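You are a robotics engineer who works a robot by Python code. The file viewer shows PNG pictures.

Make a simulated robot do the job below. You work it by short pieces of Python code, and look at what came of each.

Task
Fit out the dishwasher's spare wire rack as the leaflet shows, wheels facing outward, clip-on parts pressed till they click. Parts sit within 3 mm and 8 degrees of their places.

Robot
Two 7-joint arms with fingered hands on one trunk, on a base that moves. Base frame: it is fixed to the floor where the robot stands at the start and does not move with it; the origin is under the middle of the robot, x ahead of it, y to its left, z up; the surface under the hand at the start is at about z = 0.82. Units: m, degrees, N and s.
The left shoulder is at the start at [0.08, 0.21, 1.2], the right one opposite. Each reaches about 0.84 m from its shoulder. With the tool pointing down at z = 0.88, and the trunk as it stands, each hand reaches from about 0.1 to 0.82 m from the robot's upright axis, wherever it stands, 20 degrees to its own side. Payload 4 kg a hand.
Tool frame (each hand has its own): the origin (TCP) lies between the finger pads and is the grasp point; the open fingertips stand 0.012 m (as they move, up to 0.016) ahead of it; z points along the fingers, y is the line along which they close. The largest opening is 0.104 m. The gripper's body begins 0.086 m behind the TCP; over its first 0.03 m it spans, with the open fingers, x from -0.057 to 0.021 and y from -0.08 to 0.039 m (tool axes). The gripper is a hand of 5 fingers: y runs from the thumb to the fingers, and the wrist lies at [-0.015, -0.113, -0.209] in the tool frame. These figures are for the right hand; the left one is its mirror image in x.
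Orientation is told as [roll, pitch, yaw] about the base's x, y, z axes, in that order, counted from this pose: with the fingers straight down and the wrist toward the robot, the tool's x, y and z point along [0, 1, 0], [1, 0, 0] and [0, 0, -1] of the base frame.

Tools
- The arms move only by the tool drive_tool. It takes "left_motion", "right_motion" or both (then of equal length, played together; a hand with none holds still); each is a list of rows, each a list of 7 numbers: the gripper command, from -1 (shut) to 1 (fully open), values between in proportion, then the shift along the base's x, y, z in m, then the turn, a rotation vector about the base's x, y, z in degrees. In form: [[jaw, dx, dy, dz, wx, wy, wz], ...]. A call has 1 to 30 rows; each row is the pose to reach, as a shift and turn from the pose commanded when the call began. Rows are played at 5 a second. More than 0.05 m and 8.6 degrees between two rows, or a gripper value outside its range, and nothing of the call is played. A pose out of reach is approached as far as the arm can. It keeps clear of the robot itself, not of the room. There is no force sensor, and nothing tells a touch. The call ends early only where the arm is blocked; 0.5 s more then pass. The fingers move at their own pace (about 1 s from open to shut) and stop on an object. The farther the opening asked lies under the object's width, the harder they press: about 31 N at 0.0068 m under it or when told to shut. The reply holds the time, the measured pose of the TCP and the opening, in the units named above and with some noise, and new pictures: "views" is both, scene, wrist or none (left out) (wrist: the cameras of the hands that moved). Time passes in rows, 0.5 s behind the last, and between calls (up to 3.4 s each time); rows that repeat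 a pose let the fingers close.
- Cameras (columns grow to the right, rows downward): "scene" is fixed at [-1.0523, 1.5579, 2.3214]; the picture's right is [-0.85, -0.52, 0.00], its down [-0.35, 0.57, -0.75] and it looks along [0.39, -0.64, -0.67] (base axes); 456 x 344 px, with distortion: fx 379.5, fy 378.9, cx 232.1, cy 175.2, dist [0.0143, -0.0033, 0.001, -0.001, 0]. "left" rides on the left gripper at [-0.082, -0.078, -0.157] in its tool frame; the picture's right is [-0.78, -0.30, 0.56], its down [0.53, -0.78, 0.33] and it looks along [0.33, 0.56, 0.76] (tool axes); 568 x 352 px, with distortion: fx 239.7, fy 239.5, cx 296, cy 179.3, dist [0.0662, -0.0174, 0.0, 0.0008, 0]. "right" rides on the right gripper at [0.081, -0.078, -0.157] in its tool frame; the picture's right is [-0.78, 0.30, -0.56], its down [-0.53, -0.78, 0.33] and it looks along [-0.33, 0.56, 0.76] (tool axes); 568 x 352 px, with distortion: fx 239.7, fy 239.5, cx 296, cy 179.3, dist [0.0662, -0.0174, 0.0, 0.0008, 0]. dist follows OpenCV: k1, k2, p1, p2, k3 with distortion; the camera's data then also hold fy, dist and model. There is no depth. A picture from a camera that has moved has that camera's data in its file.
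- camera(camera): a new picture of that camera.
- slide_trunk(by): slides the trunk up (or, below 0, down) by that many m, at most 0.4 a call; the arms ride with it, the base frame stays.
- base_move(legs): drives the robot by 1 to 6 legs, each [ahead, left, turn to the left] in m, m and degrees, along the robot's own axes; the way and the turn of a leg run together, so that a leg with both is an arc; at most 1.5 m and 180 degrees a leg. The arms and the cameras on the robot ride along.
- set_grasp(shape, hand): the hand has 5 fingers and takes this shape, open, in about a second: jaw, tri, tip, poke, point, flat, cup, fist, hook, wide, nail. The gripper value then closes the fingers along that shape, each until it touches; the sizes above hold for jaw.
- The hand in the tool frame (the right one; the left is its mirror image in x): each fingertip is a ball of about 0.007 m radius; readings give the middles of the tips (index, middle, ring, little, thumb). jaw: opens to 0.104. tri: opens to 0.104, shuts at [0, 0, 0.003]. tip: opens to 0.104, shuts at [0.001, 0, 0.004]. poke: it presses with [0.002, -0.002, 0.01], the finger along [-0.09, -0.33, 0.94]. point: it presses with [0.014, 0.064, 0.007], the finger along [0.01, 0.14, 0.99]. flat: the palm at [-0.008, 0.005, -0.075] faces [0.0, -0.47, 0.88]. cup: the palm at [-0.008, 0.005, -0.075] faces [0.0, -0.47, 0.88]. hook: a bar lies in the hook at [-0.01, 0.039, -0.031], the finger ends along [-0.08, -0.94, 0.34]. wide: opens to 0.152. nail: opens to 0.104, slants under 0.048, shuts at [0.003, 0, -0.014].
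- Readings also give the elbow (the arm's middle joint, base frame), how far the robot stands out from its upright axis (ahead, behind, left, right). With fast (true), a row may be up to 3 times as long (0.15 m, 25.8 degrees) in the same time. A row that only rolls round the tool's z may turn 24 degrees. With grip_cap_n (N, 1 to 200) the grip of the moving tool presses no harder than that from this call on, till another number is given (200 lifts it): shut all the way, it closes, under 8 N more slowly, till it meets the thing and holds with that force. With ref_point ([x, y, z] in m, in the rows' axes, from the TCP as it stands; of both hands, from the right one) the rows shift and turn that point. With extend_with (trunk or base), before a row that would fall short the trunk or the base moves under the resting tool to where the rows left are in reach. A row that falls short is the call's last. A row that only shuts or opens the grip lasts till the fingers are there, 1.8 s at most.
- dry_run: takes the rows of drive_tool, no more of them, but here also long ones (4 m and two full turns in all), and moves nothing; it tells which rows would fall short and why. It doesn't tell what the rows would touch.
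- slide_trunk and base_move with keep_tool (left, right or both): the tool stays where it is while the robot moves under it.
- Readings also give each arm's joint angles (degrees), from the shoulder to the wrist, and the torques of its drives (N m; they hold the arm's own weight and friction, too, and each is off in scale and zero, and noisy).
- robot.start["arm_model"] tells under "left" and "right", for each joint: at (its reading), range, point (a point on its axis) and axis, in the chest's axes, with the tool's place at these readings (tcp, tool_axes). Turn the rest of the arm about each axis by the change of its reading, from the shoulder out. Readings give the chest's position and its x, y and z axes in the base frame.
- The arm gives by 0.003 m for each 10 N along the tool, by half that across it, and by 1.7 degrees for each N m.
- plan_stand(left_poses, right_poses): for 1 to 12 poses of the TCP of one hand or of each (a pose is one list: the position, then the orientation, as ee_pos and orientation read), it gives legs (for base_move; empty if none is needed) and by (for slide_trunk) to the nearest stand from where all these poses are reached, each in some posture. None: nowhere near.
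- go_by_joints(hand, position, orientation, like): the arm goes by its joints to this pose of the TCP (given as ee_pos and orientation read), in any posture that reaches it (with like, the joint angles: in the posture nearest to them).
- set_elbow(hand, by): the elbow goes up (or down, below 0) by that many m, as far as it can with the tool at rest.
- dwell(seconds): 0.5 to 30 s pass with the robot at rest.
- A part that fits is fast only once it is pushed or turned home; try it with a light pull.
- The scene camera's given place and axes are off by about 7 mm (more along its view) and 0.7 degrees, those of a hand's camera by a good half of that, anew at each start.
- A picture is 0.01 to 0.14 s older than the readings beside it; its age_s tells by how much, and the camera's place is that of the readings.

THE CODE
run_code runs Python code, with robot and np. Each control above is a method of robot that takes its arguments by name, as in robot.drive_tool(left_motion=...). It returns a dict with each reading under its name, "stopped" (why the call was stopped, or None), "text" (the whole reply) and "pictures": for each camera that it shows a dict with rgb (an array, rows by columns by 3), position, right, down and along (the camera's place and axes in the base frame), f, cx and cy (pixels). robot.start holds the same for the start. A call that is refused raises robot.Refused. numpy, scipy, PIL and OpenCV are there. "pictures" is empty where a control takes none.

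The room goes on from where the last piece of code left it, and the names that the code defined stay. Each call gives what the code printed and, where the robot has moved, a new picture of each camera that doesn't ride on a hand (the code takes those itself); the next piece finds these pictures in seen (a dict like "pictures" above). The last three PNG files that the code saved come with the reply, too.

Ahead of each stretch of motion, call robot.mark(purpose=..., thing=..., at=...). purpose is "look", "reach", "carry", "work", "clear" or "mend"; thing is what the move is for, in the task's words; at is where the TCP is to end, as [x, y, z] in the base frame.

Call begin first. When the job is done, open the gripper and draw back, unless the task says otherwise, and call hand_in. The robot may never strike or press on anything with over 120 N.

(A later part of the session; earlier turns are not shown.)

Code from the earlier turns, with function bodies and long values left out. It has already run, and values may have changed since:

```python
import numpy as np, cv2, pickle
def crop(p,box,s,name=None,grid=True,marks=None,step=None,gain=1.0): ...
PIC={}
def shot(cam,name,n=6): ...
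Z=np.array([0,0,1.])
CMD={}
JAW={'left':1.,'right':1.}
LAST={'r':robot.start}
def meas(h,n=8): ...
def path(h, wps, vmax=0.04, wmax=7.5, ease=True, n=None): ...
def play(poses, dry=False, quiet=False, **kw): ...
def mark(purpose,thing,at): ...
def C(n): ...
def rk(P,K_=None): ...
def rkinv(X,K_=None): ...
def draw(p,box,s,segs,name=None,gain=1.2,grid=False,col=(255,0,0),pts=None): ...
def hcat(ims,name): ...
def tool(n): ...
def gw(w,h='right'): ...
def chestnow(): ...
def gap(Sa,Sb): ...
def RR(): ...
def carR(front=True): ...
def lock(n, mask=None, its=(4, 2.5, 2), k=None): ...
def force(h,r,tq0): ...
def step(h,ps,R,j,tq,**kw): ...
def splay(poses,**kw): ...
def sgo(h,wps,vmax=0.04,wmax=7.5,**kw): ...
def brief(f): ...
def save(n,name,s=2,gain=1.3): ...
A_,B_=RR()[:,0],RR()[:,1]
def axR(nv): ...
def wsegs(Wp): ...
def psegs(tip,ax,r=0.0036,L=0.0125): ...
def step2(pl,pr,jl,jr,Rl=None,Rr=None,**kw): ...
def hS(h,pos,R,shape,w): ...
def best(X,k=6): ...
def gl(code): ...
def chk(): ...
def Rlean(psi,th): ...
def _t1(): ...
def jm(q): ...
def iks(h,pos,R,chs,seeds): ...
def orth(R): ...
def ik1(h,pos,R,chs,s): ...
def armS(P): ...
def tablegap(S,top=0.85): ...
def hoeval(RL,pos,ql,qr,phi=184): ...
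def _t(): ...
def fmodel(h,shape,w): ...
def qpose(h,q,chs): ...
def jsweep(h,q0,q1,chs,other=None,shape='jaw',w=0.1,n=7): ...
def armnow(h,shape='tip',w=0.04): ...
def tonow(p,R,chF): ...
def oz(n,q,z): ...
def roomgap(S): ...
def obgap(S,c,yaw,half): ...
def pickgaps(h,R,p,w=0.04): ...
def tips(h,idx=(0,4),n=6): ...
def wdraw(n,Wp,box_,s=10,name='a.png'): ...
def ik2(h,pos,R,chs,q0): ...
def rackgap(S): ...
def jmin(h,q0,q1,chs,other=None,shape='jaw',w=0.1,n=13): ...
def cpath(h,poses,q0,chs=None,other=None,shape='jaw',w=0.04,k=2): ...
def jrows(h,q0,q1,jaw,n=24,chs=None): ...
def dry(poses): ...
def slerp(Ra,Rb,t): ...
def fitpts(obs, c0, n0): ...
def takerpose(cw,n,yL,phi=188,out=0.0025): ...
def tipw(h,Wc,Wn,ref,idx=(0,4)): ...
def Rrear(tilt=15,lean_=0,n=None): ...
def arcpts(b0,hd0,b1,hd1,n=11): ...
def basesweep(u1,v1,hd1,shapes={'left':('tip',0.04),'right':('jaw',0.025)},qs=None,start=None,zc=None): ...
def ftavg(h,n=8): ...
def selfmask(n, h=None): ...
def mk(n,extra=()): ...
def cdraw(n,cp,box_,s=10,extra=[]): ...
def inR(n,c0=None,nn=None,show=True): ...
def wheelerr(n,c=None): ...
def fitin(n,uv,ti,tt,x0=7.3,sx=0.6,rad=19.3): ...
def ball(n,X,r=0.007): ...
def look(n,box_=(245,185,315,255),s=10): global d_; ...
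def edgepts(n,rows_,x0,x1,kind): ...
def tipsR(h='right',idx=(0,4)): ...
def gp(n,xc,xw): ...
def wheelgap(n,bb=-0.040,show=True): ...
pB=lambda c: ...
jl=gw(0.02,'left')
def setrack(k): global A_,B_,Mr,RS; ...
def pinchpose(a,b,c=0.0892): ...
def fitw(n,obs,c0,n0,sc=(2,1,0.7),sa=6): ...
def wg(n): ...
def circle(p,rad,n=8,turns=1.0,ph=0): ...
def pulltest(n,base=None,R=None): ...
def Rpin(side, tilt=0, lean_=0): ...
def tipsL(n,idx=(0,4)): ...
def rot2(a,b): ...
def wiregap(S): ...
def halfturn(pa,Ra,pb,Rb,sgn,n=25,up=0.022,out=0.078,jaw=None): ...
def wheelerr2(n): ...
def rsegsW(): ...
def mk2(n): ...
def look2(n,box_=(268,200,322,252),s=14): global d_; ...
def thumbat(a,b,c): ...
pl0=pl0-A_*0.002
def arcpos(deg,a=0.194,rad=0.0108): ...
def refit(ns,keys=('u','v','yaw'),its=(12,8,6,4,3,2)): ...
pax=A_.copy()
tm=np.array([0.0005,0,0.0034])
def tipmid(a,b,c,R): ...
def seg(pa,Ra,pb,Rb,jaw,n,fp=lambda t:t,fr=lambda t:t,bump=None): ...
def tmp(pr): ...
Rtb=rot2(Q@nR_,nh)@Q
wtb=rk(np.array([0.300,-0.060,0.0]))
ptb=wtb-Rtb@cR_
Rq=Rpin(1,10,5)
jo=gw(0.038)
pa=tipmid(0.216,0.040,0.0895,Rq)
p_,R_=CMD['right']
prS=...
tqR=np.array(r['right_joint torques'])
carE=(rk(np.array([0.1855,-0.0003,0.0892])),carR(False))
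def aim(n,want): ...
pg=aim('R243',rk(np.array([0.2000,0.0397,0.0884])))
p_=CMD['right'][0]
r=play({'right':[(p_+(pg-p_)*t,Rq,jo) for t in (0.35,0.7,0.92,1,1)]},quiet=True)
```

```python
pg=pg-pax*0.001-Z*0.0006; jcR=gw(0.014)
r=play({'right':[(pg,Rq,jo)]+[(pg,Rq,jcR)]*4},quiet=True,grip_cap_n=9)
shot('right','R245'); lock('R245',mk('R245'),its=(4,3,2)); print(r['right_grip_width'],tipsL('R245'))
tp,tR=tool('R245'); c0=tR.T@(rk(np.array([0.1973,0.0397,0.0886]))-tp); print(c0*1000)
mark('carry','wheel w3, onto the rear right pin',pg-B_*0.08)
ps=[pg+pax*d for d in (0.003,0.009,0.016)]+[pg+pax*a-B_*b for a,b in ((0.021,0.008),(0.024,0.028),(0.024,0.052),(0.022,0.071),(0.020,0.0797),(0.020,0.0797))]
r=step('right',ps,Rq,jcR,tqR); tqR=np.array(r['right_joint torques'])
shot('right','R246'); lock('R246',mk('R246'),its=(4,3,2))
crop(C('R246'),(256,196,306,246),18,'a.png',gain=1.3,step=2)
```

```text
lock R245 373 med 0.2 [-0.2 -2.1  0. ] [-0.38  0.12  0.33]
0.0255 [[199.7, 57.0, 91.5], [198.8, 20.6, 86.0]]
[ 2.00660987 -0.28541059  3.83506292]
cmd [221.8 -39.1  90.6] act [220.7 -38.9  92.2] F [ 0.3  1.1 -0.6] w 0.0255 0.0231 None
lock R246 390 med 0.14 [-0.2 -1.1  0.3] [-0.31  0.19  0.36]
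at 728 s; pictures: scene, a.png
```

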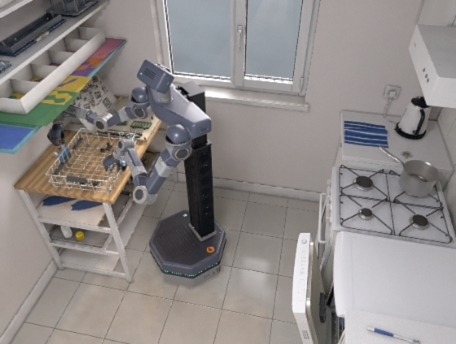

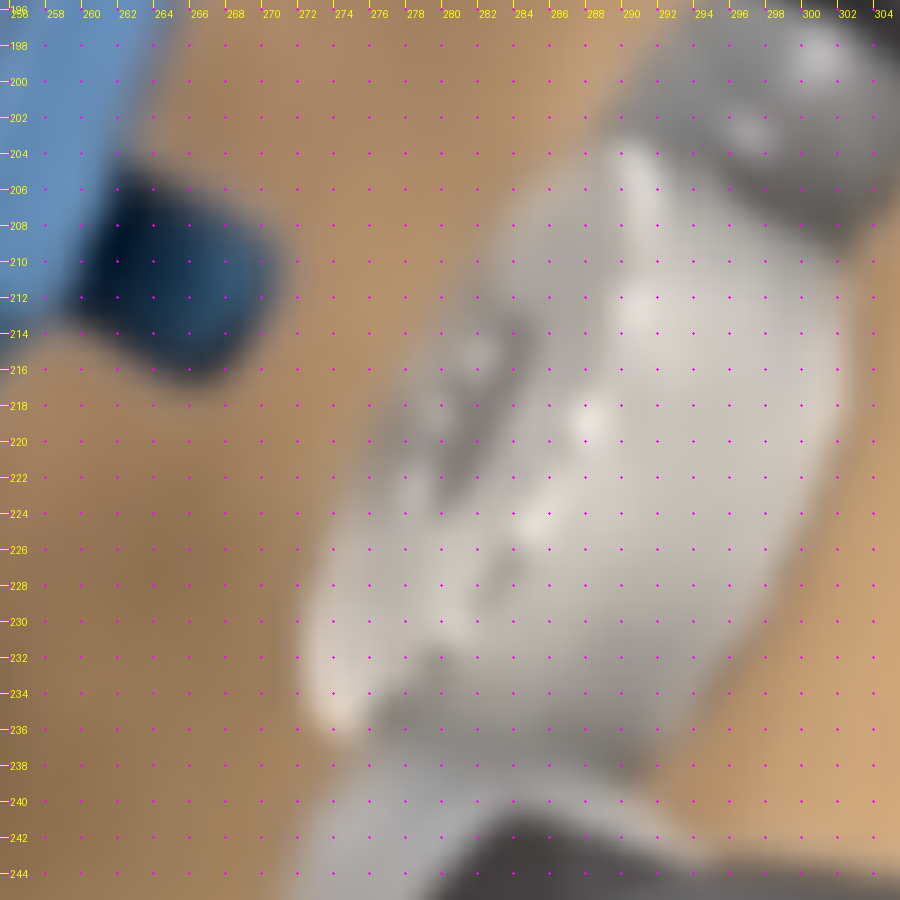

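```python
ob=[(0.01385,-0.005,[(283.5,207.5),(279,214.5),(275,222),(272.5,229),(272.4,234.5),(274.5,236.7),(290.5,203.2),(291.3,208),(290.3,213),(288,219),(285,224.6),(281,230.5)]),(0.01385,0.005,[(302.7,213),(302.6,218),(300,225),(297,231),(292,237.5)]),(0.00465,-0.005,[(284.8,213),(285.2,215.5),(282.7,221),(279.8,224.2)])]
cR_,nR_=fitw('R246',ob,c0,Rq.T@A_,sc=(1.5,0.8,0.4))
ptip=rk(np.array([0.2032,-0.0403,0.0891])); d_=wheelerr('R246'); tp,tR=tool('R246')
draw(C('R246'),(245,190,315,250),13,wsegs((tp+tR@cR_,axR(tR@nR_)))+psegs(ptip,pax),'a.png',gain=1.3)
```

```text
[1.9 0.5 3.2] [-0.996  0.022 -0.087] axis in rack [ 1.     0.01  -0.005] rms 1.2
face centre - pin tip [10.   1.3  0.5] axis [ 1.     0.01  -0.005]
at 728 s; pictures: a.png
```

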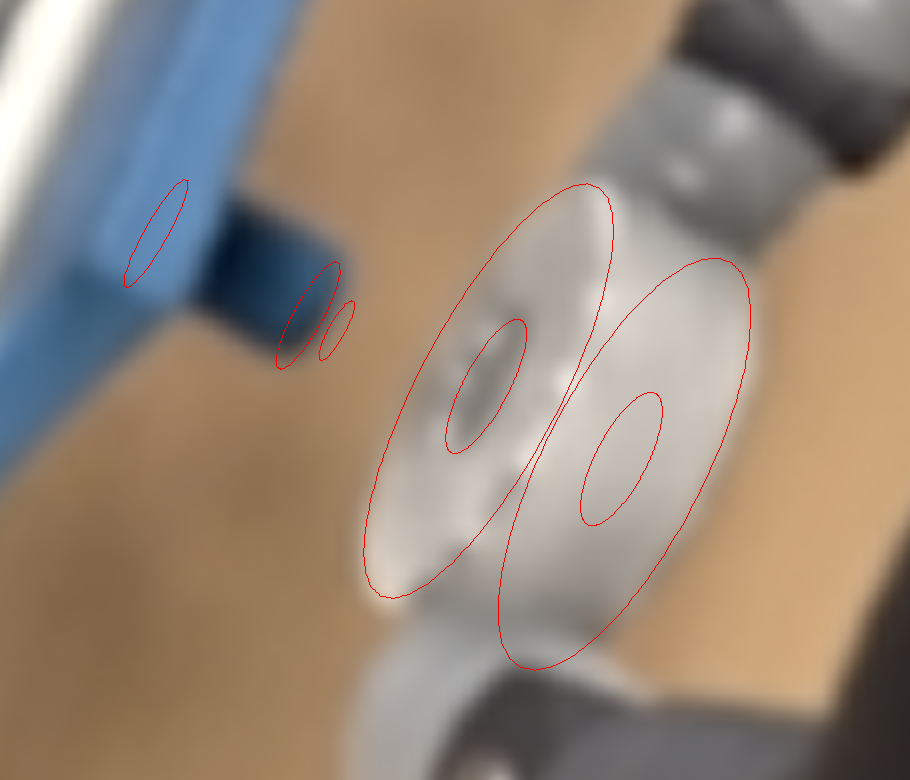

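```python
for f in (step, step2, look, wheelerr, force, meas):
    print('-----', f.__name__); brief(f)
```

```text
----- step
step : play h, ps get_iter p swap build_li swap get_iter for_iter =>p, p; R, j build_tu list_app jump_bac swap =>p; build_ma build_tu 'quiet' True build_ma kw dict_mer call1 =>r; meas h 4 call2 =>m; print 'cmd' rkinv ps -1 [] call1 1000.0 * round|self 1 call1 'act' rkinv m 0 [] call1 1000.0 * round|self 1 call1 'F' force h, r tq call3 Rz RK 'yaw' [] call1 @ round|self 1 call1 'w' r, h '_grip_width' + [] r 'left_grip_width' [] r 'stopped' [] call10 r RET swap swap =>p; reraise

----- step2
step2 : Rl pop_jump CMD 'left' [] 1 [] jump_for Rl =>Rl, Rr; pop_jump CMD 'right' [] 1 [] jump_for Rr =>Rr; <code object <lambda> at  make_fun =>f; play enumerate pl call1 get_iter i p swap build_li swap get_iter for_iter unpack_s =>i, p; p, f Rl, i call2 jl build_tu list_app jump_bac swap =>p; =>i; enumerate pr call1 get_iter i p swap build_li swap get_iter for_iter unpack_s =>i, p; p, f Rr, i call2 jr build_tu list_app jump_bac swap =>p; =>i; ('left', 'right') build_co build_tu 'quiet' True build_ma kw dict_mer call1 =>r; 'left' tqL build_tu 'right' tqR build_tu build_tu get_iter for_iter unpack_s =>h, tq; print h 'cmd' rkinv CMD h [] 0 [] call1 1000.0 * round|self 1 call1 'act' rkinv meas h 4 call2 0 [] call1 1000.0 * round|self 1 call1 'F' force h, r tq call3 Rz RK 'yaw' [] call1 @ round|self 1 call1 'w' r, h '_grip_width' + [] r 'stopped' [] call10 jump_bac r RET swap swap =>p; =>i; reraise swap swap =>p; =>i; reraise

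----- look
look : shot 'right' n call2 lock n mk n call1 (3, 2, 2) ('its',) call3 wheelerr n call1 =>d_; tool n call1 unpack_s =>tp, tR; hcat draw C n call1 box_, s wsegs tp, tR cR_ @ + axR tR nR_ @ call1 build_tu call1 psegs ptip pax call2 + None 1.4 ('gain',) call6 crop C n call1 box_, s None 1.4 False ('gain', 'grid') call6 build_li 'a.png' call2 return_c

----- wheelerr
wheelerr : c pop_jump cR_ jump_for c =>c; tool n call1 unpack_s =>tp, tR; tp, tR c nR_ 0.005 * - @ + ptip - =>d; print 'face centre - pin tip' RR call0 T d @ 1000 * round|self 1 call1 'axis' RR call0 T tR @ nR_ @ round|self 3 call1 call4 d RET

----- force
force : jac h, r h '_joint angles' + [] call2 =>J; np array|self r, h '_joint torques' + [] call1 np array|self tq0 call1 - =>d; np array|self build_li (1, 1, 1, 1.3, 3, 3, 3) list_ext call1 =>w; Tb np linalg lstsq|self J T w None None build_sl None build_tu [] * d, w * None ('rcond',) call3 0 [] unary_ne call1 round|self 1 call1 RET

----- meas
meas : range n call1 get_iter i swap build_li swap get_iter for_iter =>i; robot camera|self h ('camera',) call1 'pictures' [] h [] list_app jump_bac =>ps; =>i; ('position', 'right', 'do get_iter k q swap build_ma swap get_iter for_iter =>k, k; np mean|self ps get_iter q swap build_li swap get_iter for_iter =>q, q; k [] list_app jump_bac swap =>q; 0 call2 map_add jump_bac =>p; =>k; =>q; h, p 'cam' =>; toolof p call1 RET swap swap =>i; reraise swap swap =>q; reraise swap swap =>q; =>k; reraise
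at 728 s; pictures: none, as the robot has not moved
```

```python
print(rkinv(CMD['right'][0])*1000, rkinv(CMD['left'][0])*1000, rkinv(pl0)*1000, jl, jcR, JAW)
print(A_,B_,pax, rkinv(ptip)*1000)
mark('carry','wheel onto rear right pin', rk([0.205,-0.0396,0.090]))
p0=CMD['right'][0].copy()
p1=p0-A_*0.007-B_*0.0005-np.array([0,0,0.0005])
r=step('right',[(p0+p1)/2,p1,p1],Rq,jcR,tqR)
look('R247')
```

```text
[221.76444864 -39.11497248  90.61953106] [-153.3287437   95.3308777   73.       ] [-161.32273692   95.02092236   73.        ] -0.6153846153846154 -0.7307692307692307 {'left': -0.6153846153846154, 'right': -0.7307692307692307}
[0.91881225 0.39469487 0.        ] [-0.39469487  0.91881225  0.        ] [0.91881225 0.39469487 0.        ] [203.2 -40.3  89.1]
cmd [214.8 -39.6  90.1] act [211.4 -39.7  92.1] F [ 0.4 -0.9  0.5] w 0.0255 0.0231 None
lock R247 410 med 0.13 [ 1.7 -1.3 -0.7] [-0.29  0.07  0.25]
face centre - pin tip [ 2.7  0.2 -0.6] axis [ 1.     0.009 -0.005]
at 729 s; pictures: scene, a.png
```

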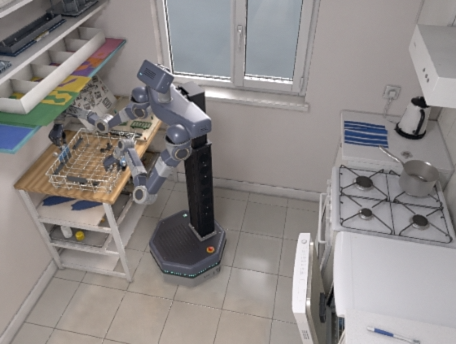

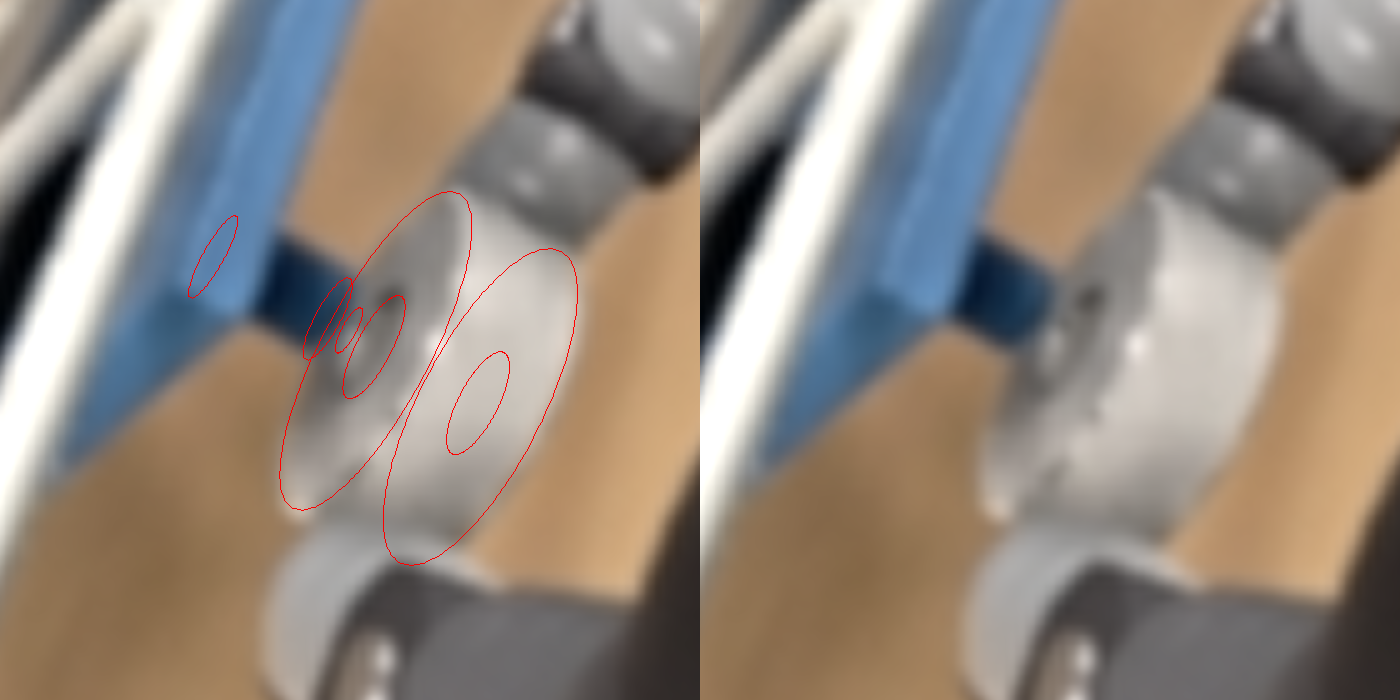

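```python
mark('work','press wheel onto rear right pin', rk([0.192,-0.0396,0.090]))
p1=CMD['right'][0].copy()
pr=[p1-A_*d for d in (0.003,0.006,0.009,0.012,0.012)]
pl=[pl0+A_*d for d in (0.0085,0.009,0.0095,0.010,0.010)]
r=step2(pl,pr,jl,jcR)
look('R248')
```

```text
left cmd [-151.3   95.    73. ] act [-154.1   94.8   74. ] F [ 1.1 -0.1 -2.5] w 0.0227 None
right cmd [202.8 -39.6  90.1] act [202.3 -40.3  90.8] F [ 0.1 -0.4  0.2] w 0.0254 None
lock R248 453 med 0.13 [-0.8 -0.8  0.3] [-0.28  0.09  0.3 ]
face centre - pin tip [-8.9  0.2 -0.9] axis [ 1.     0.009 -0.005]
at 730 s; pictures: scene, a.png
```

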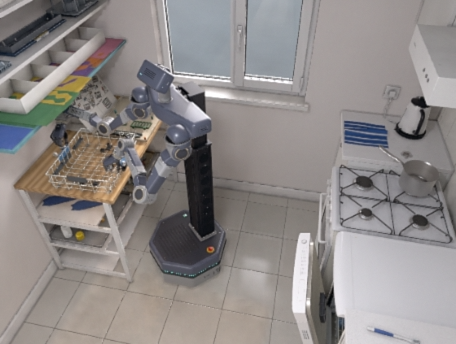

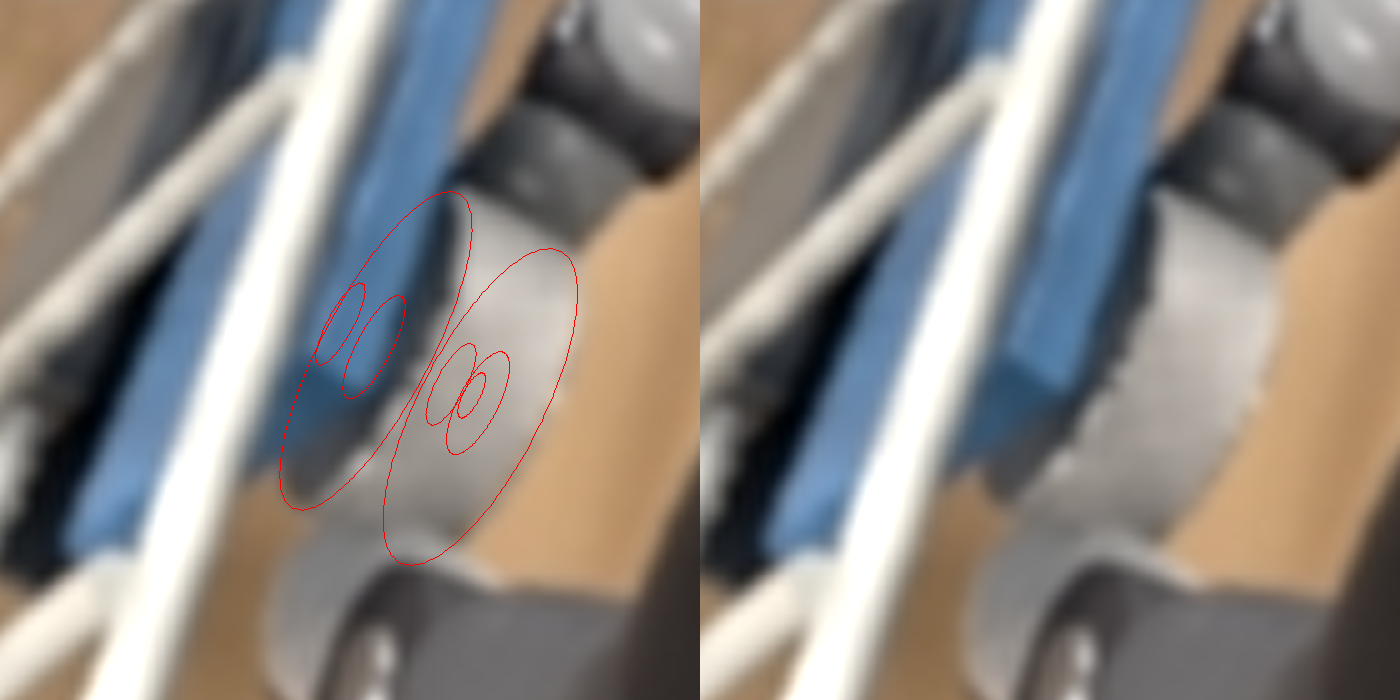

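```python
p2=CMD['right'][0].copy()
pr=[p2-A_*d for d in (0.003,0.006,0.009,0.012,0.012)]
pl=[pl0+A_*d for d in (0.0105,0.011,0.012,0.013,0.013)]
r=step2(pl,pr,jl,jcR)
look('R249')
```

```text
left cmd [-148.3   95.    73. ] act [-150.2   95.2   73.6] F [-5.   0.1 -0.5] w 0.0231 None
right cmd [190.8 -39.6  90.1] act [192.9 -40.7  92.7] F [ 7.3 -0.8  0.9] w 0.0249 None
lock R249 469 med 0.16 [-0.3  0.  -0.9] [-0.24  0.09  0.35]
face centre - pin tip [-17.8   0.7  -0.2] axis [1.    0.004 0.001]
at 731 s; pictures: scene, a.png
```

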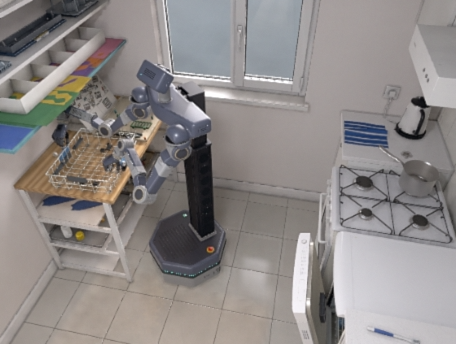

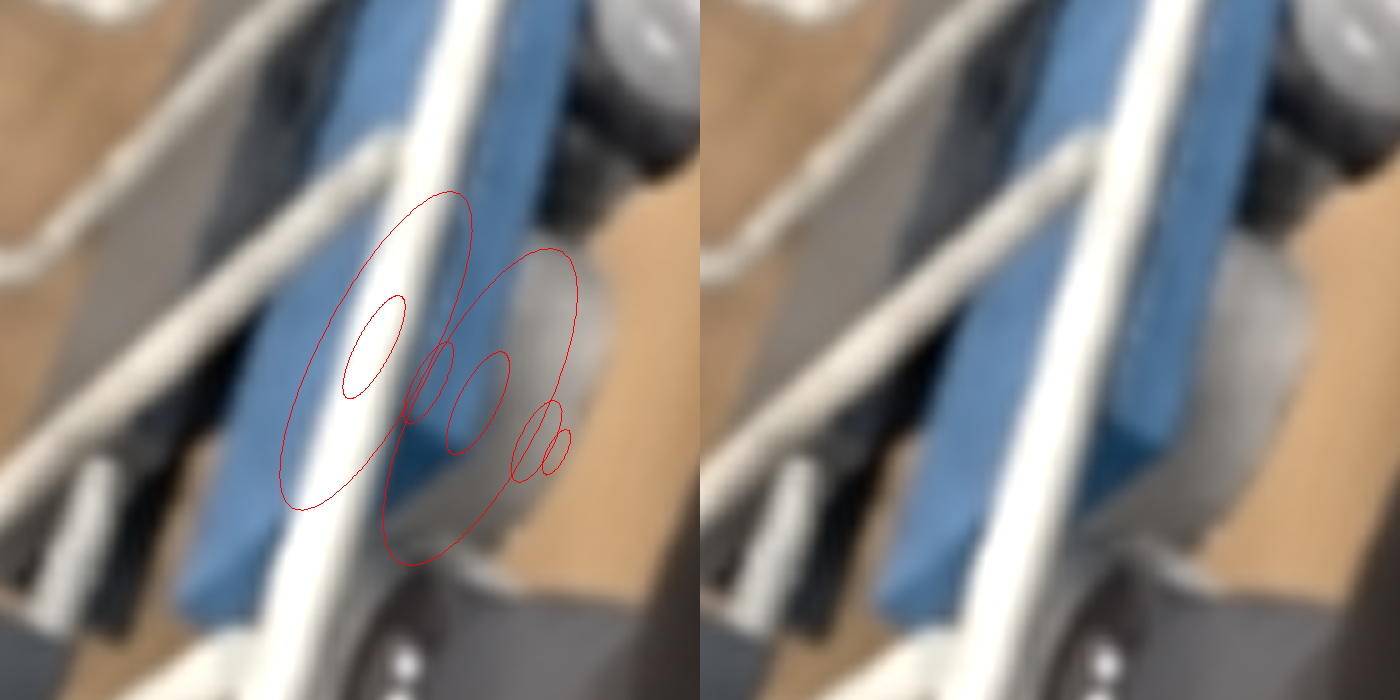

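```python
p3=CMD['right'][0].copy()
pr=[p3-A_*d for d in (0.002,0.004,0.005,0.005)]
pl=[pl0+A_*d for d in (0.014,0.0155,0.016,0.016)]
r=step2(pl,pr,jl,jcR)
look('R250')
```

```text
left cmd [-145.3   95.    73. ] act [-150.8   96.1   72.8] F [-11.6   0.9  -0.4] w 0.0237 None
right cmd [185.8 -39.6  90.1] act [190.1 -39.7  92.3] F [15.4 -2.2  0.6] w 0.0229 None
lock R250 466 med 0.16 [ 0.9 -1.6 -0.3] [-0.28  0.08  0.29]
face centre - pin tip [-19.5   0.1  -0. ] axis [ 1.    -0.007  0.005]
at 733 s; pictures: scene, a.png
```

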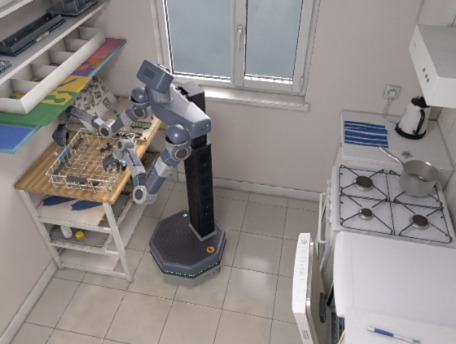

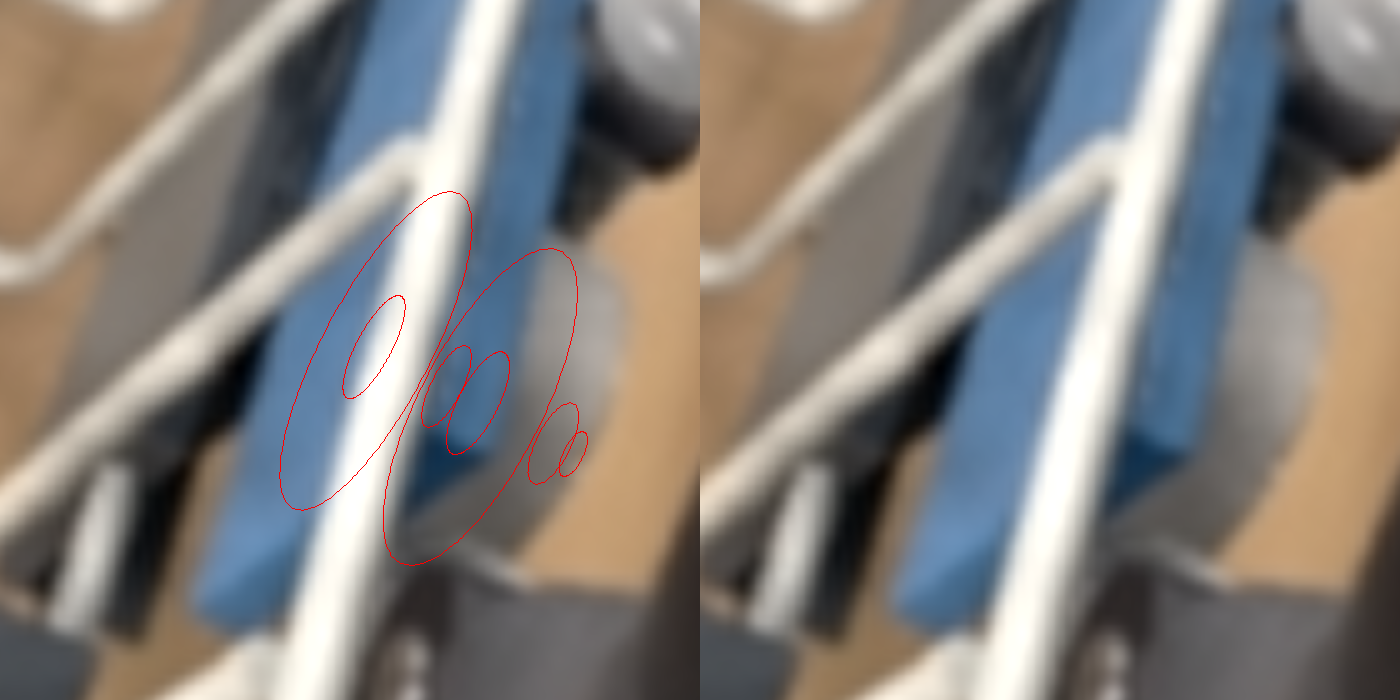

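```python
mark('work','light pull on rear right wheel', rk([0.204,-0.0396,0.090]))
p4=CMD['right'][0].copy()
pr=[p4+A_*d for d in (0.004,0.009,0.013,0.017,0.019,0.019)]
pl=[pl0+A_*d for d in (0.014,0.011,0.009,0.008,0.008,0.008)]
r=step2(pl,pr,jl,jcR)
look('R251')
```

```text
left cmd [-153.3   95.    73. ] act [-155.8   96.7   72.8] F [ 0.7  0.3 -2.3] w 0.0204 None
right cmd [204.8 -39.6  90.1] act [199.4 -39.2  92.7] F [-6.7 -1.2 -0.2] w 0.0238 None
lock R251 449 med 0.15 [ 0.7 -1.1 -1.5] [-0.26  0.07  0.35]
face centre - pin tip [-10.4   0.8  -0.8] axis [ 1.     0.017 -0.009]
at 735 s; pictures: scene, a.png
```

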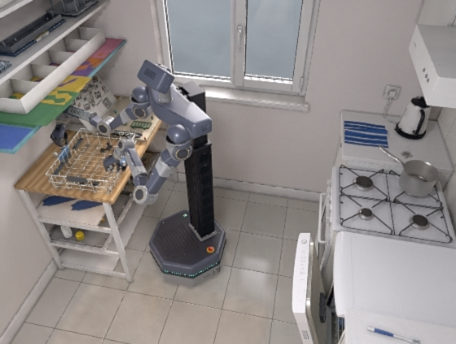

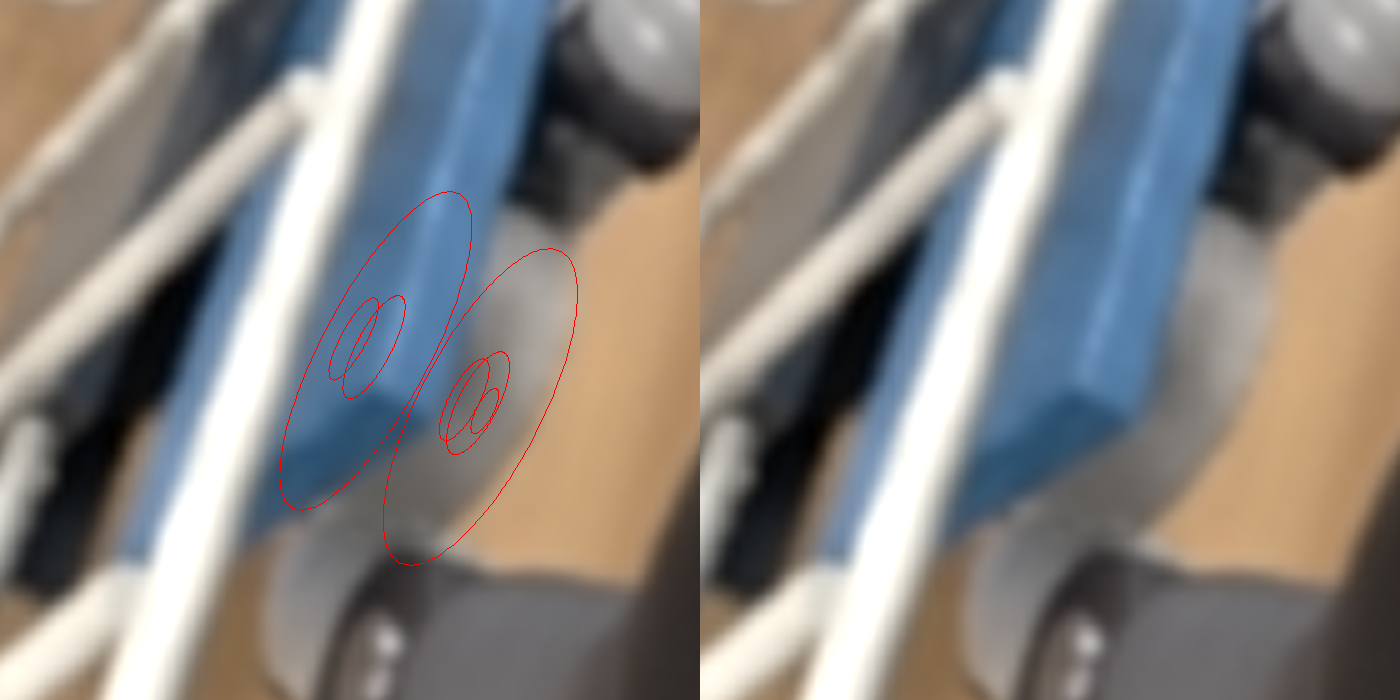

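```python
print('ptb',rkinv(ptb)*1000,'wtb',wtb, rkinv(wtb)*1000 if abs(wtb[2])>0.5 else None)
print('Rtb in rack',(RR().T@Rtb).round(3)); print('Rq in rack',(RR().T@Rq).round(3))
print(cR_,nR_)
print(LAST['right_joint angles'] if 'right_joint angles' in LAST else list(LAST.keys()))
for f in (cpath,path,sgo,seg,Rpin):
    print('-----', f.__name__); brief(f)
save('R242','a.png')
```

```text
ptb [300.18142761 -57.58688582  16.83455009] wtb [0.82904556 0.57535834 0.834     ] [300.         -60.          13.58740304]
Rtb in rack [[-0.     0.999 -0.053]
 [ 0.998 -0.003 -0.064]
 [-0.064 -0.053 -0.997]]
Rq in rack [[-0.996  0.015 -0.086]
 [ 0.     0.985  0.174]
 [ 0.087  0.173 -0.981]]
[0.00191657 0.00050778 0.00321488] [-0.99596587  0.02209056 -0.08697121]
['r', 'E', 'sd', 'pose']
----- cpath
cpath : chs copy to_bool pop_jump chestnow call0 =>chs; np array|self q0 float call2 =>q; build_li =>o; list range 0 len poses call1 k call3 call1 len poses call1 1 - build_li + get_iter for_iter =>i; poses, i [] None 2 binary_s unpack_s =>p, R; ik2 h, p R, chs q call5 unpack_s =>q, e; =>P; np r_ hS h, p R, shape w call5 armS P call1 build_tu [] =>S; o append|self min roomgap S call1 values|self call0 call1 tablegap S call1 rackgap S call1 other pop_jump 9 jump_for gap S, other call2 0 [] jm q call1 e unary_ne build_tu call1 jump_bac print 'room,table,rack,other,jm np min|self o 0 call2 round|self 3 call1 q round|self 0 call1 call3 q RET

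----- path
path : CMD h [] 0 [] build_li wps get_iter w swap build_li swap get_iter for_iter =>w; np array|self w 0 [] float call2 list_app jump_bac swap =>w; + =>P; CMD h [] 1 [] build_li wps get_iter w swap build_li swap get_iter for_iter =>w, w; 1 [] list_app jump_bac swap =>w; + =>Rs; JAW h [] build_li wps get_iter w swap build_li swap get_iter for_iter =>w, w; 2 [] list_app jump_bac swap =>w; + =>J; range len wps call1 call1 get_iter i swap build_li swap get_iter for_iter =>i; max np linalg norm|self P, i 1 + [] P, i [] - call1 vmax / np degrees|self Rot from_matrix|self Rs, i 1 + [] Rs, i [] T @ call1 magnitude|self call0 call1 wmax / 0.001 call3 list_app jump_bac =>L; =>i; np r_ 0 np cumsum|self L call1 build_tu [] =>S; n pop_jump max 1 int np ceil|self S -1 [] ease to_bool pop_jump S -1 [] 2 bool(>) pop_jump 1.0 jump_for 0 + 1e-06 - call1 call1 call2 =>n; np ones|self n call1 =>w; ease to_bool pop_jump n 3 bool(>) pop_jump 0.5 copy w 0 =>; w -1 =>; np cumsum|self w call1 w sum|self call0 / S -1 [] * =>s, S; -1 [] s -1 =>; Slerp S Rot from_matrix|self Rs call1 call2 =>sl; np array|self P call1 =>P; s get_iter t k swap build_li swap get_iter for_iter =>t; np array|self range 3 call1 get_iter k swap build_li swap get_iter for_iter =>k; np interp|self t, S P None None build_sl k build_tu [] call3 list_app jump_bac swap =>k; call1 sl min t, S -1 [] call2 call1 as_matrix|self call0 float np interp|self t, S J call3 call1 build_tu list_app jump_bac swap =>k; =>t; RET swap swap =>w; reraise sw

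----- sgo
sgo : splay h path h, wps vmax, wmax call4 build_ma build_tu build_ma kw dict_mer call1 RET

----- seg
seg : build_li =>o; np linspace|self 0 1 n 1 + call3 1 None binary_s get_iter for_iter =>t; o append|self pa, pb pa - fp t call1 * + bump to_bool pop_jump bump t call1 jump_for 0 + slerp Ra, Rb fr t call1 call3 jaw build_tu call1 jump_bac o RET

----- Rpin
Rpin : Rt 0 0 RK 'yaw' [] 90 side * + call3 =>Q; RV B_ lean_ * call1 RV A_ tilt * side * call1 @ Q @ RET
at 735 s; pictures: a.png
```

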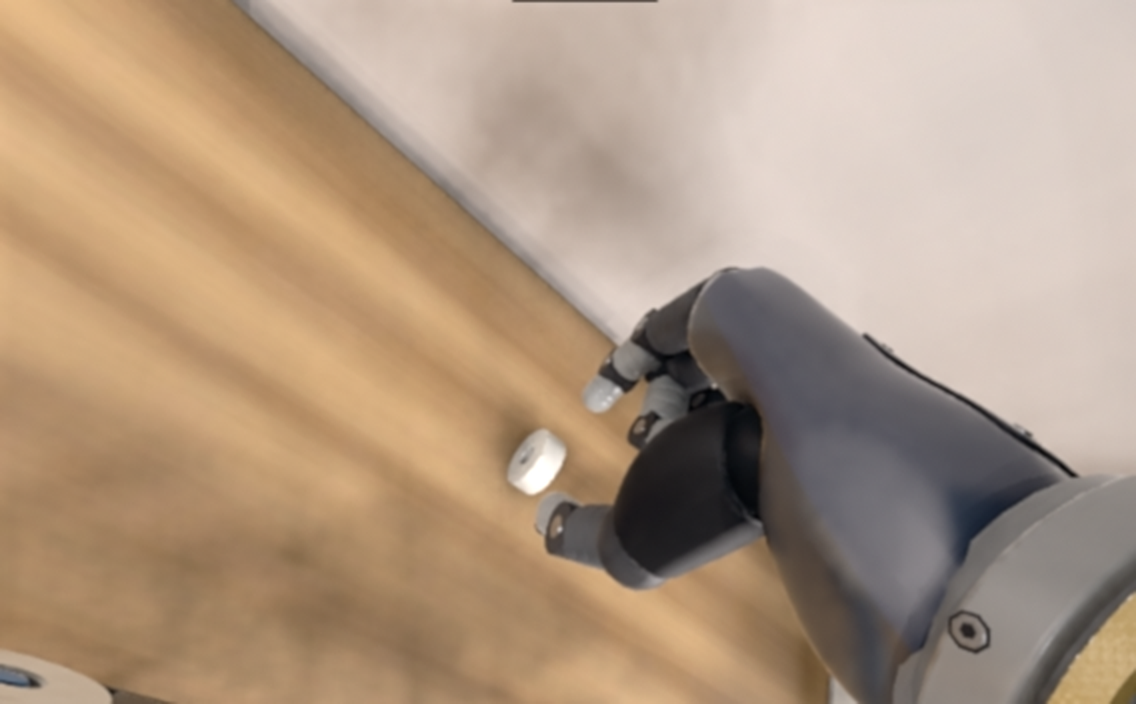

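```python
rr=LAST['r']; qR=np.array(rr['right_joint angles']); print(qR.round(0), rr['chest'] if 'chest' in rr else '')
jo=gw(0.042)
pmid=rk([0.1985,-0.0396,0.0901])
pw_pre=rk([0.300,-0.062,0.055]); 
wps=[(pmid,Rq,jcR),(pmid,Rq,gw(0.03)),(pmid,Rq,jo)]
ps=[(pmid,Rq,jcR),(pmid,Rq,gw(0.034)),(pmid,Rq,jo),(pmid,Rq,jo)]
ps+=seg(pmid,Rq,rk([0.225,-0.041,0.092]),Rq,jo,2)
ps+=seg(rk([0.225,-0.041,0.092]),Rq,pw_pre,Rtb,gw(0.046),14,fp=lambda t:1-(1-t)**1.8,bump=lambda t:np.array([0,0,0.02*np.sin(np.pi*t)]))
q=cpath('right',ps,qR,shape='tip',w=0.046,k=1)
ps_go=ps
print(dry({'right':ps}) if False else '')
```

```text
[  47.   61.    9.   36.   39. -107.  -89.] 
room,table,rack,other,jm,-e [ 0.089  0.013 -0.01   9.     8.539 -0.001] [ 34.  52.   5.  52.  -9. -70.   2.]
at 735 s; pictures: none, as the robot has not moved
```

```python
def plist(h,ps,q0,shape='tip',w=0.046,k=1,other=None,chs=None):
    chs=chs or chestnow(); q=np.array(q0,float)
    for i in list(range(0,len(ps),k))+([len(ps)-1] if (len(ps)-1)%k else []):
        p,R=ps[i][:2]; q,e,P=ik2(h,p,R,chs,q)
        Sh=hS(h,p,R,shape,w); Sa=armS(P); S=np.r_[Sh,Sa]
        print(i,(rkinv(p)*1000).round(0),'room %.3f tab %.3f rackH %.3f wireH %.3f rackA %.3f'%(min(roomgap(S).values()),tablegap(S,0.82),rackgap(Sh),wiregap(Sh) if np.isscalar(wiregap(Sh)) else wiregap(Sh)[0],rackgap(Sa)),('oth %.3f'%gap(S,other)[0] if other is not None else ''),'e %.3f'%e,q.round(0))
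    return q
try:
    q=plist('right',ps_go,qR,other=armnow('left'))
except Exception as ex:
    import traceback; traceback.print_exc(); brief(ik2); brief(wiregap); brief(rackgap); brief(armnow)
```

```text
0 [198. -40.  90.] room 0.105 tab 0.076 rackH -0.010 wireH -0.100 rackA 0.052 oth 0.077 e 0.000 [  47.   60.    9.   37.   39. -106.  -88.]
1 [198. -40.  90.] room 0.105 tab 0.076 rackH -0.010 wireH -0.100 rackA 0.052 oth 0.077 e 0.000 [  47.   60.    9.   37.   39. -106.  -88.]
2 [198. -40.  90.] room 0.105 tab 0.076 rackH -0.010 wireH -0.100 rackA 0.052 oth 0.077 e 0.000 [  47.   60.    9.   37.   39. -106.  -88.]
3 [198. -40.  90.] room 0.105 tab 0.076 rackH -0.010 wireH -0.100 rackA 0.052 oth 0.077 e 0.000 [  47.   60.    9.   37.   39. -106.  -88.]
4 [212. -40.  91.] room 0.104 tab 0.077 rackH 0.002 wireH 13.200 rackA 0.069 oth 0.083 e 0.001 [  47.   64.    9.   31.   39. -104.  -90.]
5 [225. -41.  92.] room 0.103 tab 0.078 rackH 0.015 wireH 26.400 rackA 0.089 oth 0.089 e 0.001 [  48.   69.    8.   22.   38. -101.  -93.]
6 [234. -44.  92.] room 0.100 tab 0.079 rackH 0.019 wireH 36.700 rackA 0.080 oth 0.086 e 0.001 [ 48.  67.   9.  27.  38. -98. -87.]
7 [243. -46.  92.] room 0.097 tab 0.079 rackH 0.023 wireH 42.600 rackA 0.071 oth 0.083 e 0.001 [ 47.  65.   9.  31.  36. -96. -81.]
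8 [251. -48.  91.] room 0.095 tab 0.080 rackH 0.027 wireH 47.900 rackA 0.063 oth 0.080 e 0.001 [ 47.  63.  10.  35.  35. -93. -75.]
9 [259. -51.  91.] room 0.092 tab 0.080 rackH 0.030 wireH 50.900 rackA 0.055 oth 0.077 e 0.001 [ 46.  61.  10.  39.  33. -90. -69.]
10 [266. -53.  90.] room 0.091 tab 0.079 rackH 0.033 wireH 53.600 rackA 0.048 oth 0.074 e 0.001 [ 45.  59.  10.  42.  30. -88. -63.]
11 [273. -54.  88.] room 0.090 tab 0.078 rackH 0.035 wireH 55.500 rackA 0.041 oth 0.071 e 0.000 [ 44.  58.  10.  45.  28. -85. -57.]
12 [278. -56.  86.] room 0.089 tab 0.076 rackH 0.037 wireH 56.100 rackA 0.035 oth 0.068 e 0.000 [ 43.  56.   9.  48.  24. -82. -51.]
13 [284. -57.  83.] room 0.090 tab 0.072 rackH 0.039 wireH 56.400 rackA 0.030 oth 0.065 e 0.000 [ 42.  55.   9.  50.  21. -79. -44.]
14 [288. -59.  79.] room 0.092 tab 0.068 rackH 0.040 wireH 56.600 rackA 0.025 oth 0.062 e 0.000 [ 41.  54.   8.  52.  16. -77. -37.]
15 [292. -60.  75.] room 0.094 tab 0.063 rackH 0.042 wireH 56.800 rackA 0.022 oth 0.058 e 0.000 [ 40.  53.   8.  53.  12. -74. -30.]
16 [295. -61.  70.] room 0.097 tab 0.058 rackH 0.044 wireH 57.200 rackA 0.019 oth 0.054 e 0.001 [ 38.  52.   7.  53.   7. -73. -22.]
17 [298. -61.  65.] room 0.101 tab 0.053 rackH 0.046 wireH 57.900 rackA 0.017 oth 0.050 e 0.001 [ 37.  52.   6.  54.   2. -71. -14.]
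18 [299. -62.  60.] room 0.105 tab 0.048 rackH 0.047 wireH 58.800 rackA 0.016 oth 0.047 e 0.001 [ 35.  52.   6.  53.  -4. -70.  -6.]
19 [300. -62.  55.] room 0.109 tab 0.043 rackH 0.048 wireH 59.700 rackA 0.016 oth 0.044 e 0.001 [ 34.  52.   5.  52.  -9. -70.   2.]
at 735 s; pictures: none, as the robot has not moved
```

```python
mark('clear','rear right wheel', rk([0.225,-0.041,0.092]))
r=play({'right':ps_go[:6]},quiet=True)
mark('reach','last wheel', ptb)
r=play({'right':ps_go[6:]})
print(rkinv(np.array(r['right_elbow']))*1000 if 'right_elbow' in r else [k for k in r.keys()])
shot('right','R252'); save('R252','a.png')
```

```text
t 740.7 stopped None base [0.0609, 0.3111, 64.5] chest [0.0665, 0.3121, 1.2031]
  right uvz [0.9725 0.261  0.8774] ori [-3.9  3.2  3.4] err [-1.2 -2.6  2. ] [-0.2  0.1 -0.1] w 0.0447 elb [0.585 0.221 0.999] 
    q [34.5, 50.9, 4.6, 54.3, -8.8, -71.1, 2.0] tq [0.7, 17.09, -1.37, 4.02, -0.29, 0.38, 0.21]
[-90.16627704 -79.11349417 178.38740304]
at 741 s; pictures: scene, a.png
```

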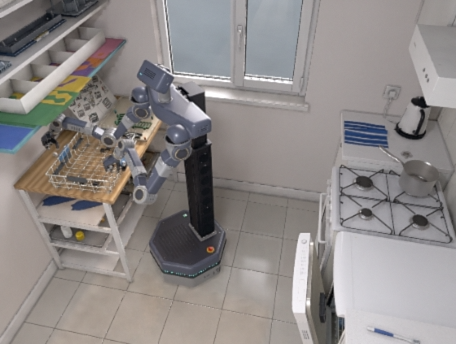

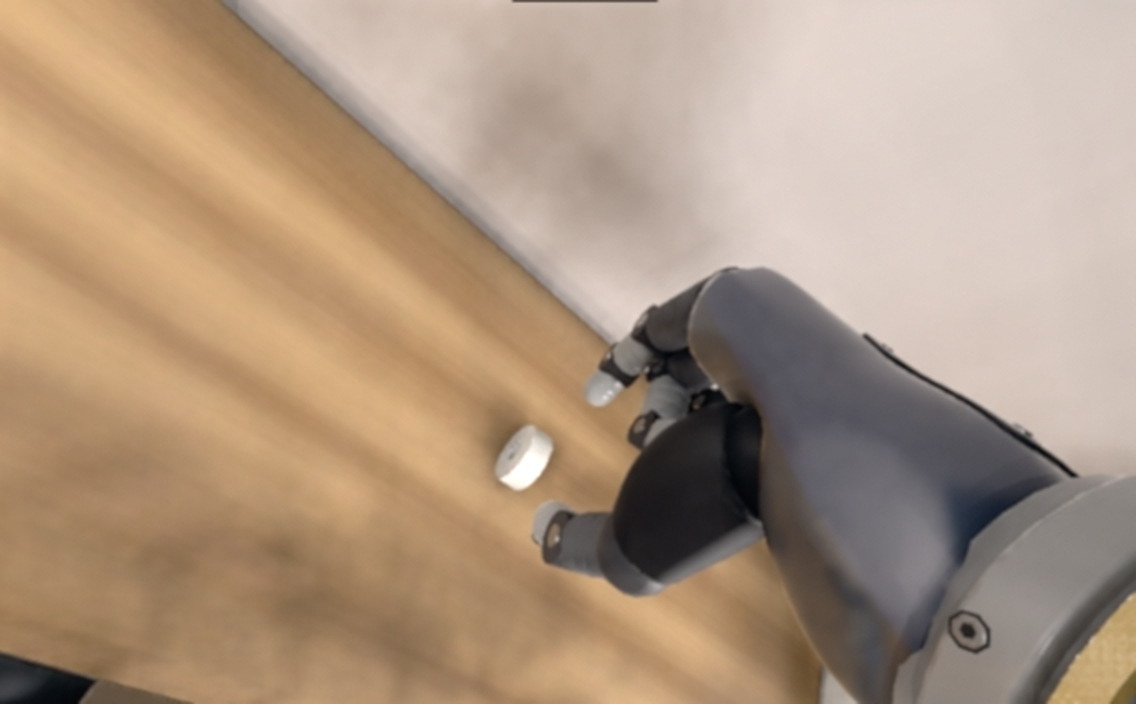

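```python
brief(wsegs); brief(axR); brief(fitw)
tp,tR=tool('R252')
print(rkinv(tp)*1000)
hcat([draw(C('R252'),(235,200,290,255),14,wsegs((wtb,axR(B_))),None,1.0),crop(C('R252'),(235,200,290,255),14,None,gain=1.0,grid=True)],'a.png')
```

```text
wsegs : build_li =>s; ((0.01385, 0.005), (0.013 get_iter for_iter unpack_s =>r_, z; s polysegs ring Wp 0 [] Wp 1 [] r_, z call4 call1 += =>s; jump_bac s RET

axR : np array|self nv float call2 =>nv, nv; np linalg norm|self nv call1 /= =>nv; abs nv 1 [] call1 0.9 bool(<) pop_jump np cross|self build_li (0, 1, 0) list_ext nv call2 jump_for np cross|self build_li (1, 0, 0) list_ext nv call2 =>x, x; np linalg norm|self x call1 /= =>x; np c_ x np cross|self nv, x call2 nv build_tu [] RET

fitw : tool n call1 unpack_s =>tp; =>tR; C n call1 =>p; axR n0 call1 =>ex; c0 ex n0 build_tu <code object pose at 0x7f make_fun set_func =>pose; obs p pose sa sc tR tp build_tu <code object fn at 0x55a0 make_fun set_func =>fn; least_squares fn np zeros|self 5 call1 None 1.0 fn build_tu <code object <lambda> at  make_fun set_func ('diff_step', 'x_scale',  call5 =>s; pose s x call1 unpack_s =>c, nn; print c 1000 * round|self 1 call1 nn round|self 3 call1 'axis in rack' RR call0 T tR @ nn @ round|self 3 call1 'rms' np std|self s fun None -5 binary_s call1 round|self 2 call1 call6 c, nn build_tu RET

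[298.9930912  -62.99559157  56.57609228]
at 741 s; pictures: a.png
```

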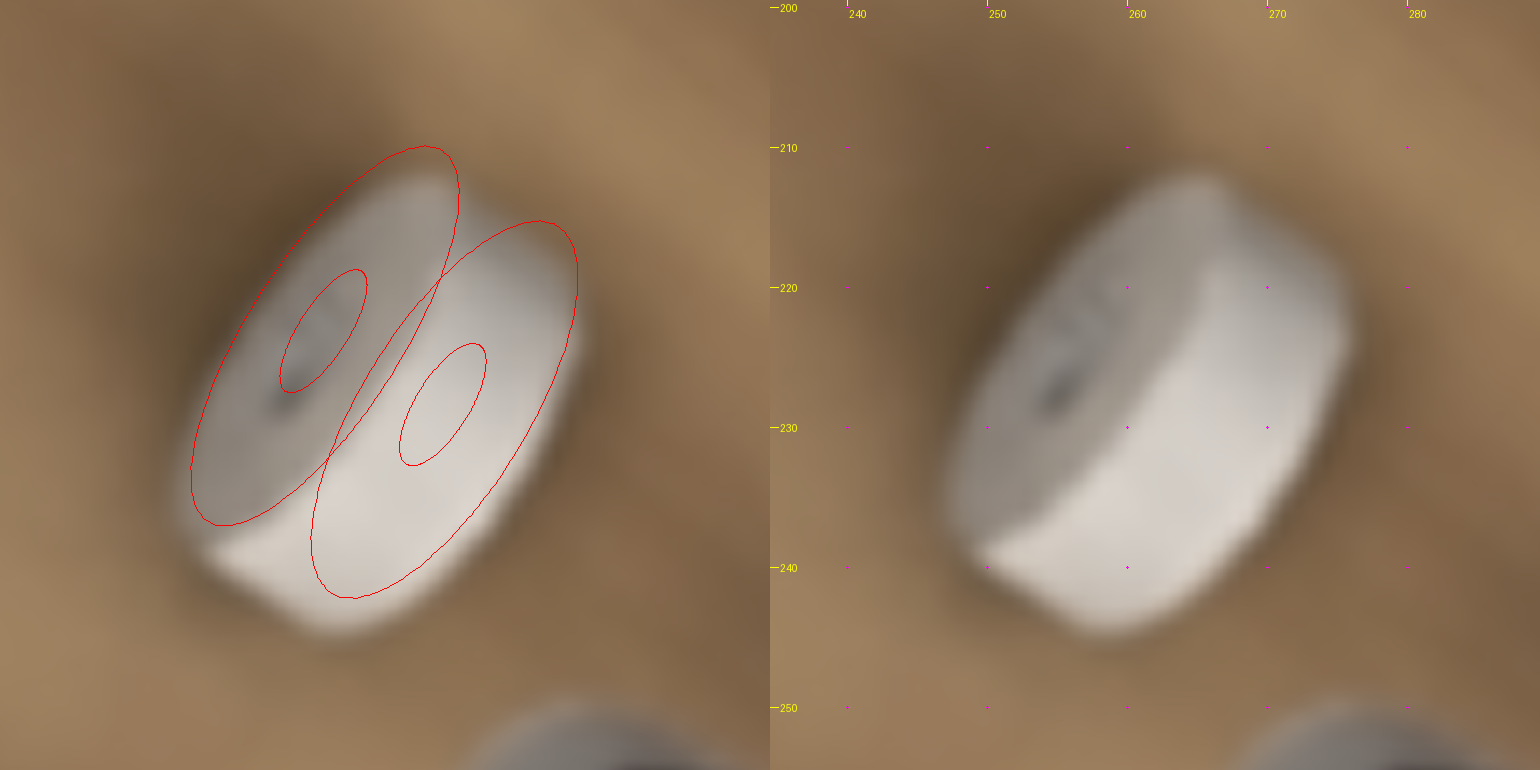

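```python
pg=rk([0.2985,-0.0615,0.0168]); p0=CMD['right'][0].copy()
ps=[(p0+(pg-p0)*t,Rtb,gw(0.046-0.004*t)) for t in (0.3,0.65,0.9,1.0,1.0)]
r=play({'right':ps})
print(rkinv(np.array(r['right_elbow']))*1000)
shot('right','R253')
tp,tR=tool('R253'); print(rkinv(tp)*1000)
wc=rk([0.2982,-0.060,0.0136])
hcat([draw(C('R253'),(245,185,315,265),10,wsegs((wc,axR(B_))),None,1.0),crop(C('R253'),(245,185,315,265),10,None,gain=1.0,grid=True)],'a.png')
```

```text
t 742.1 stopped None base [0.0609, 0.3111, 64.5] chest [0.0665, 0.312, 1.2031]
  right uvz [0.9704 0.2643 0.839 ] ori [-4.   3.   3.6] err [-1.8  0.3  1.8] [-0.3 -0.1  0.1] w 0.044 elb [0.574 0.22  0.988] 
    q [34.4, 48.3, 4.6, 51.2, -8.9, -65.6, 2.8] tq [0.51, 17.16, -1.53, 4.24, -0.26, 0.47, 0.27]
[-101.36670069  -79.09091087  167.18740304]
[297.72637615 -59.48355223  18.12556203]
at 742 s; pictures: scene, a.png
```

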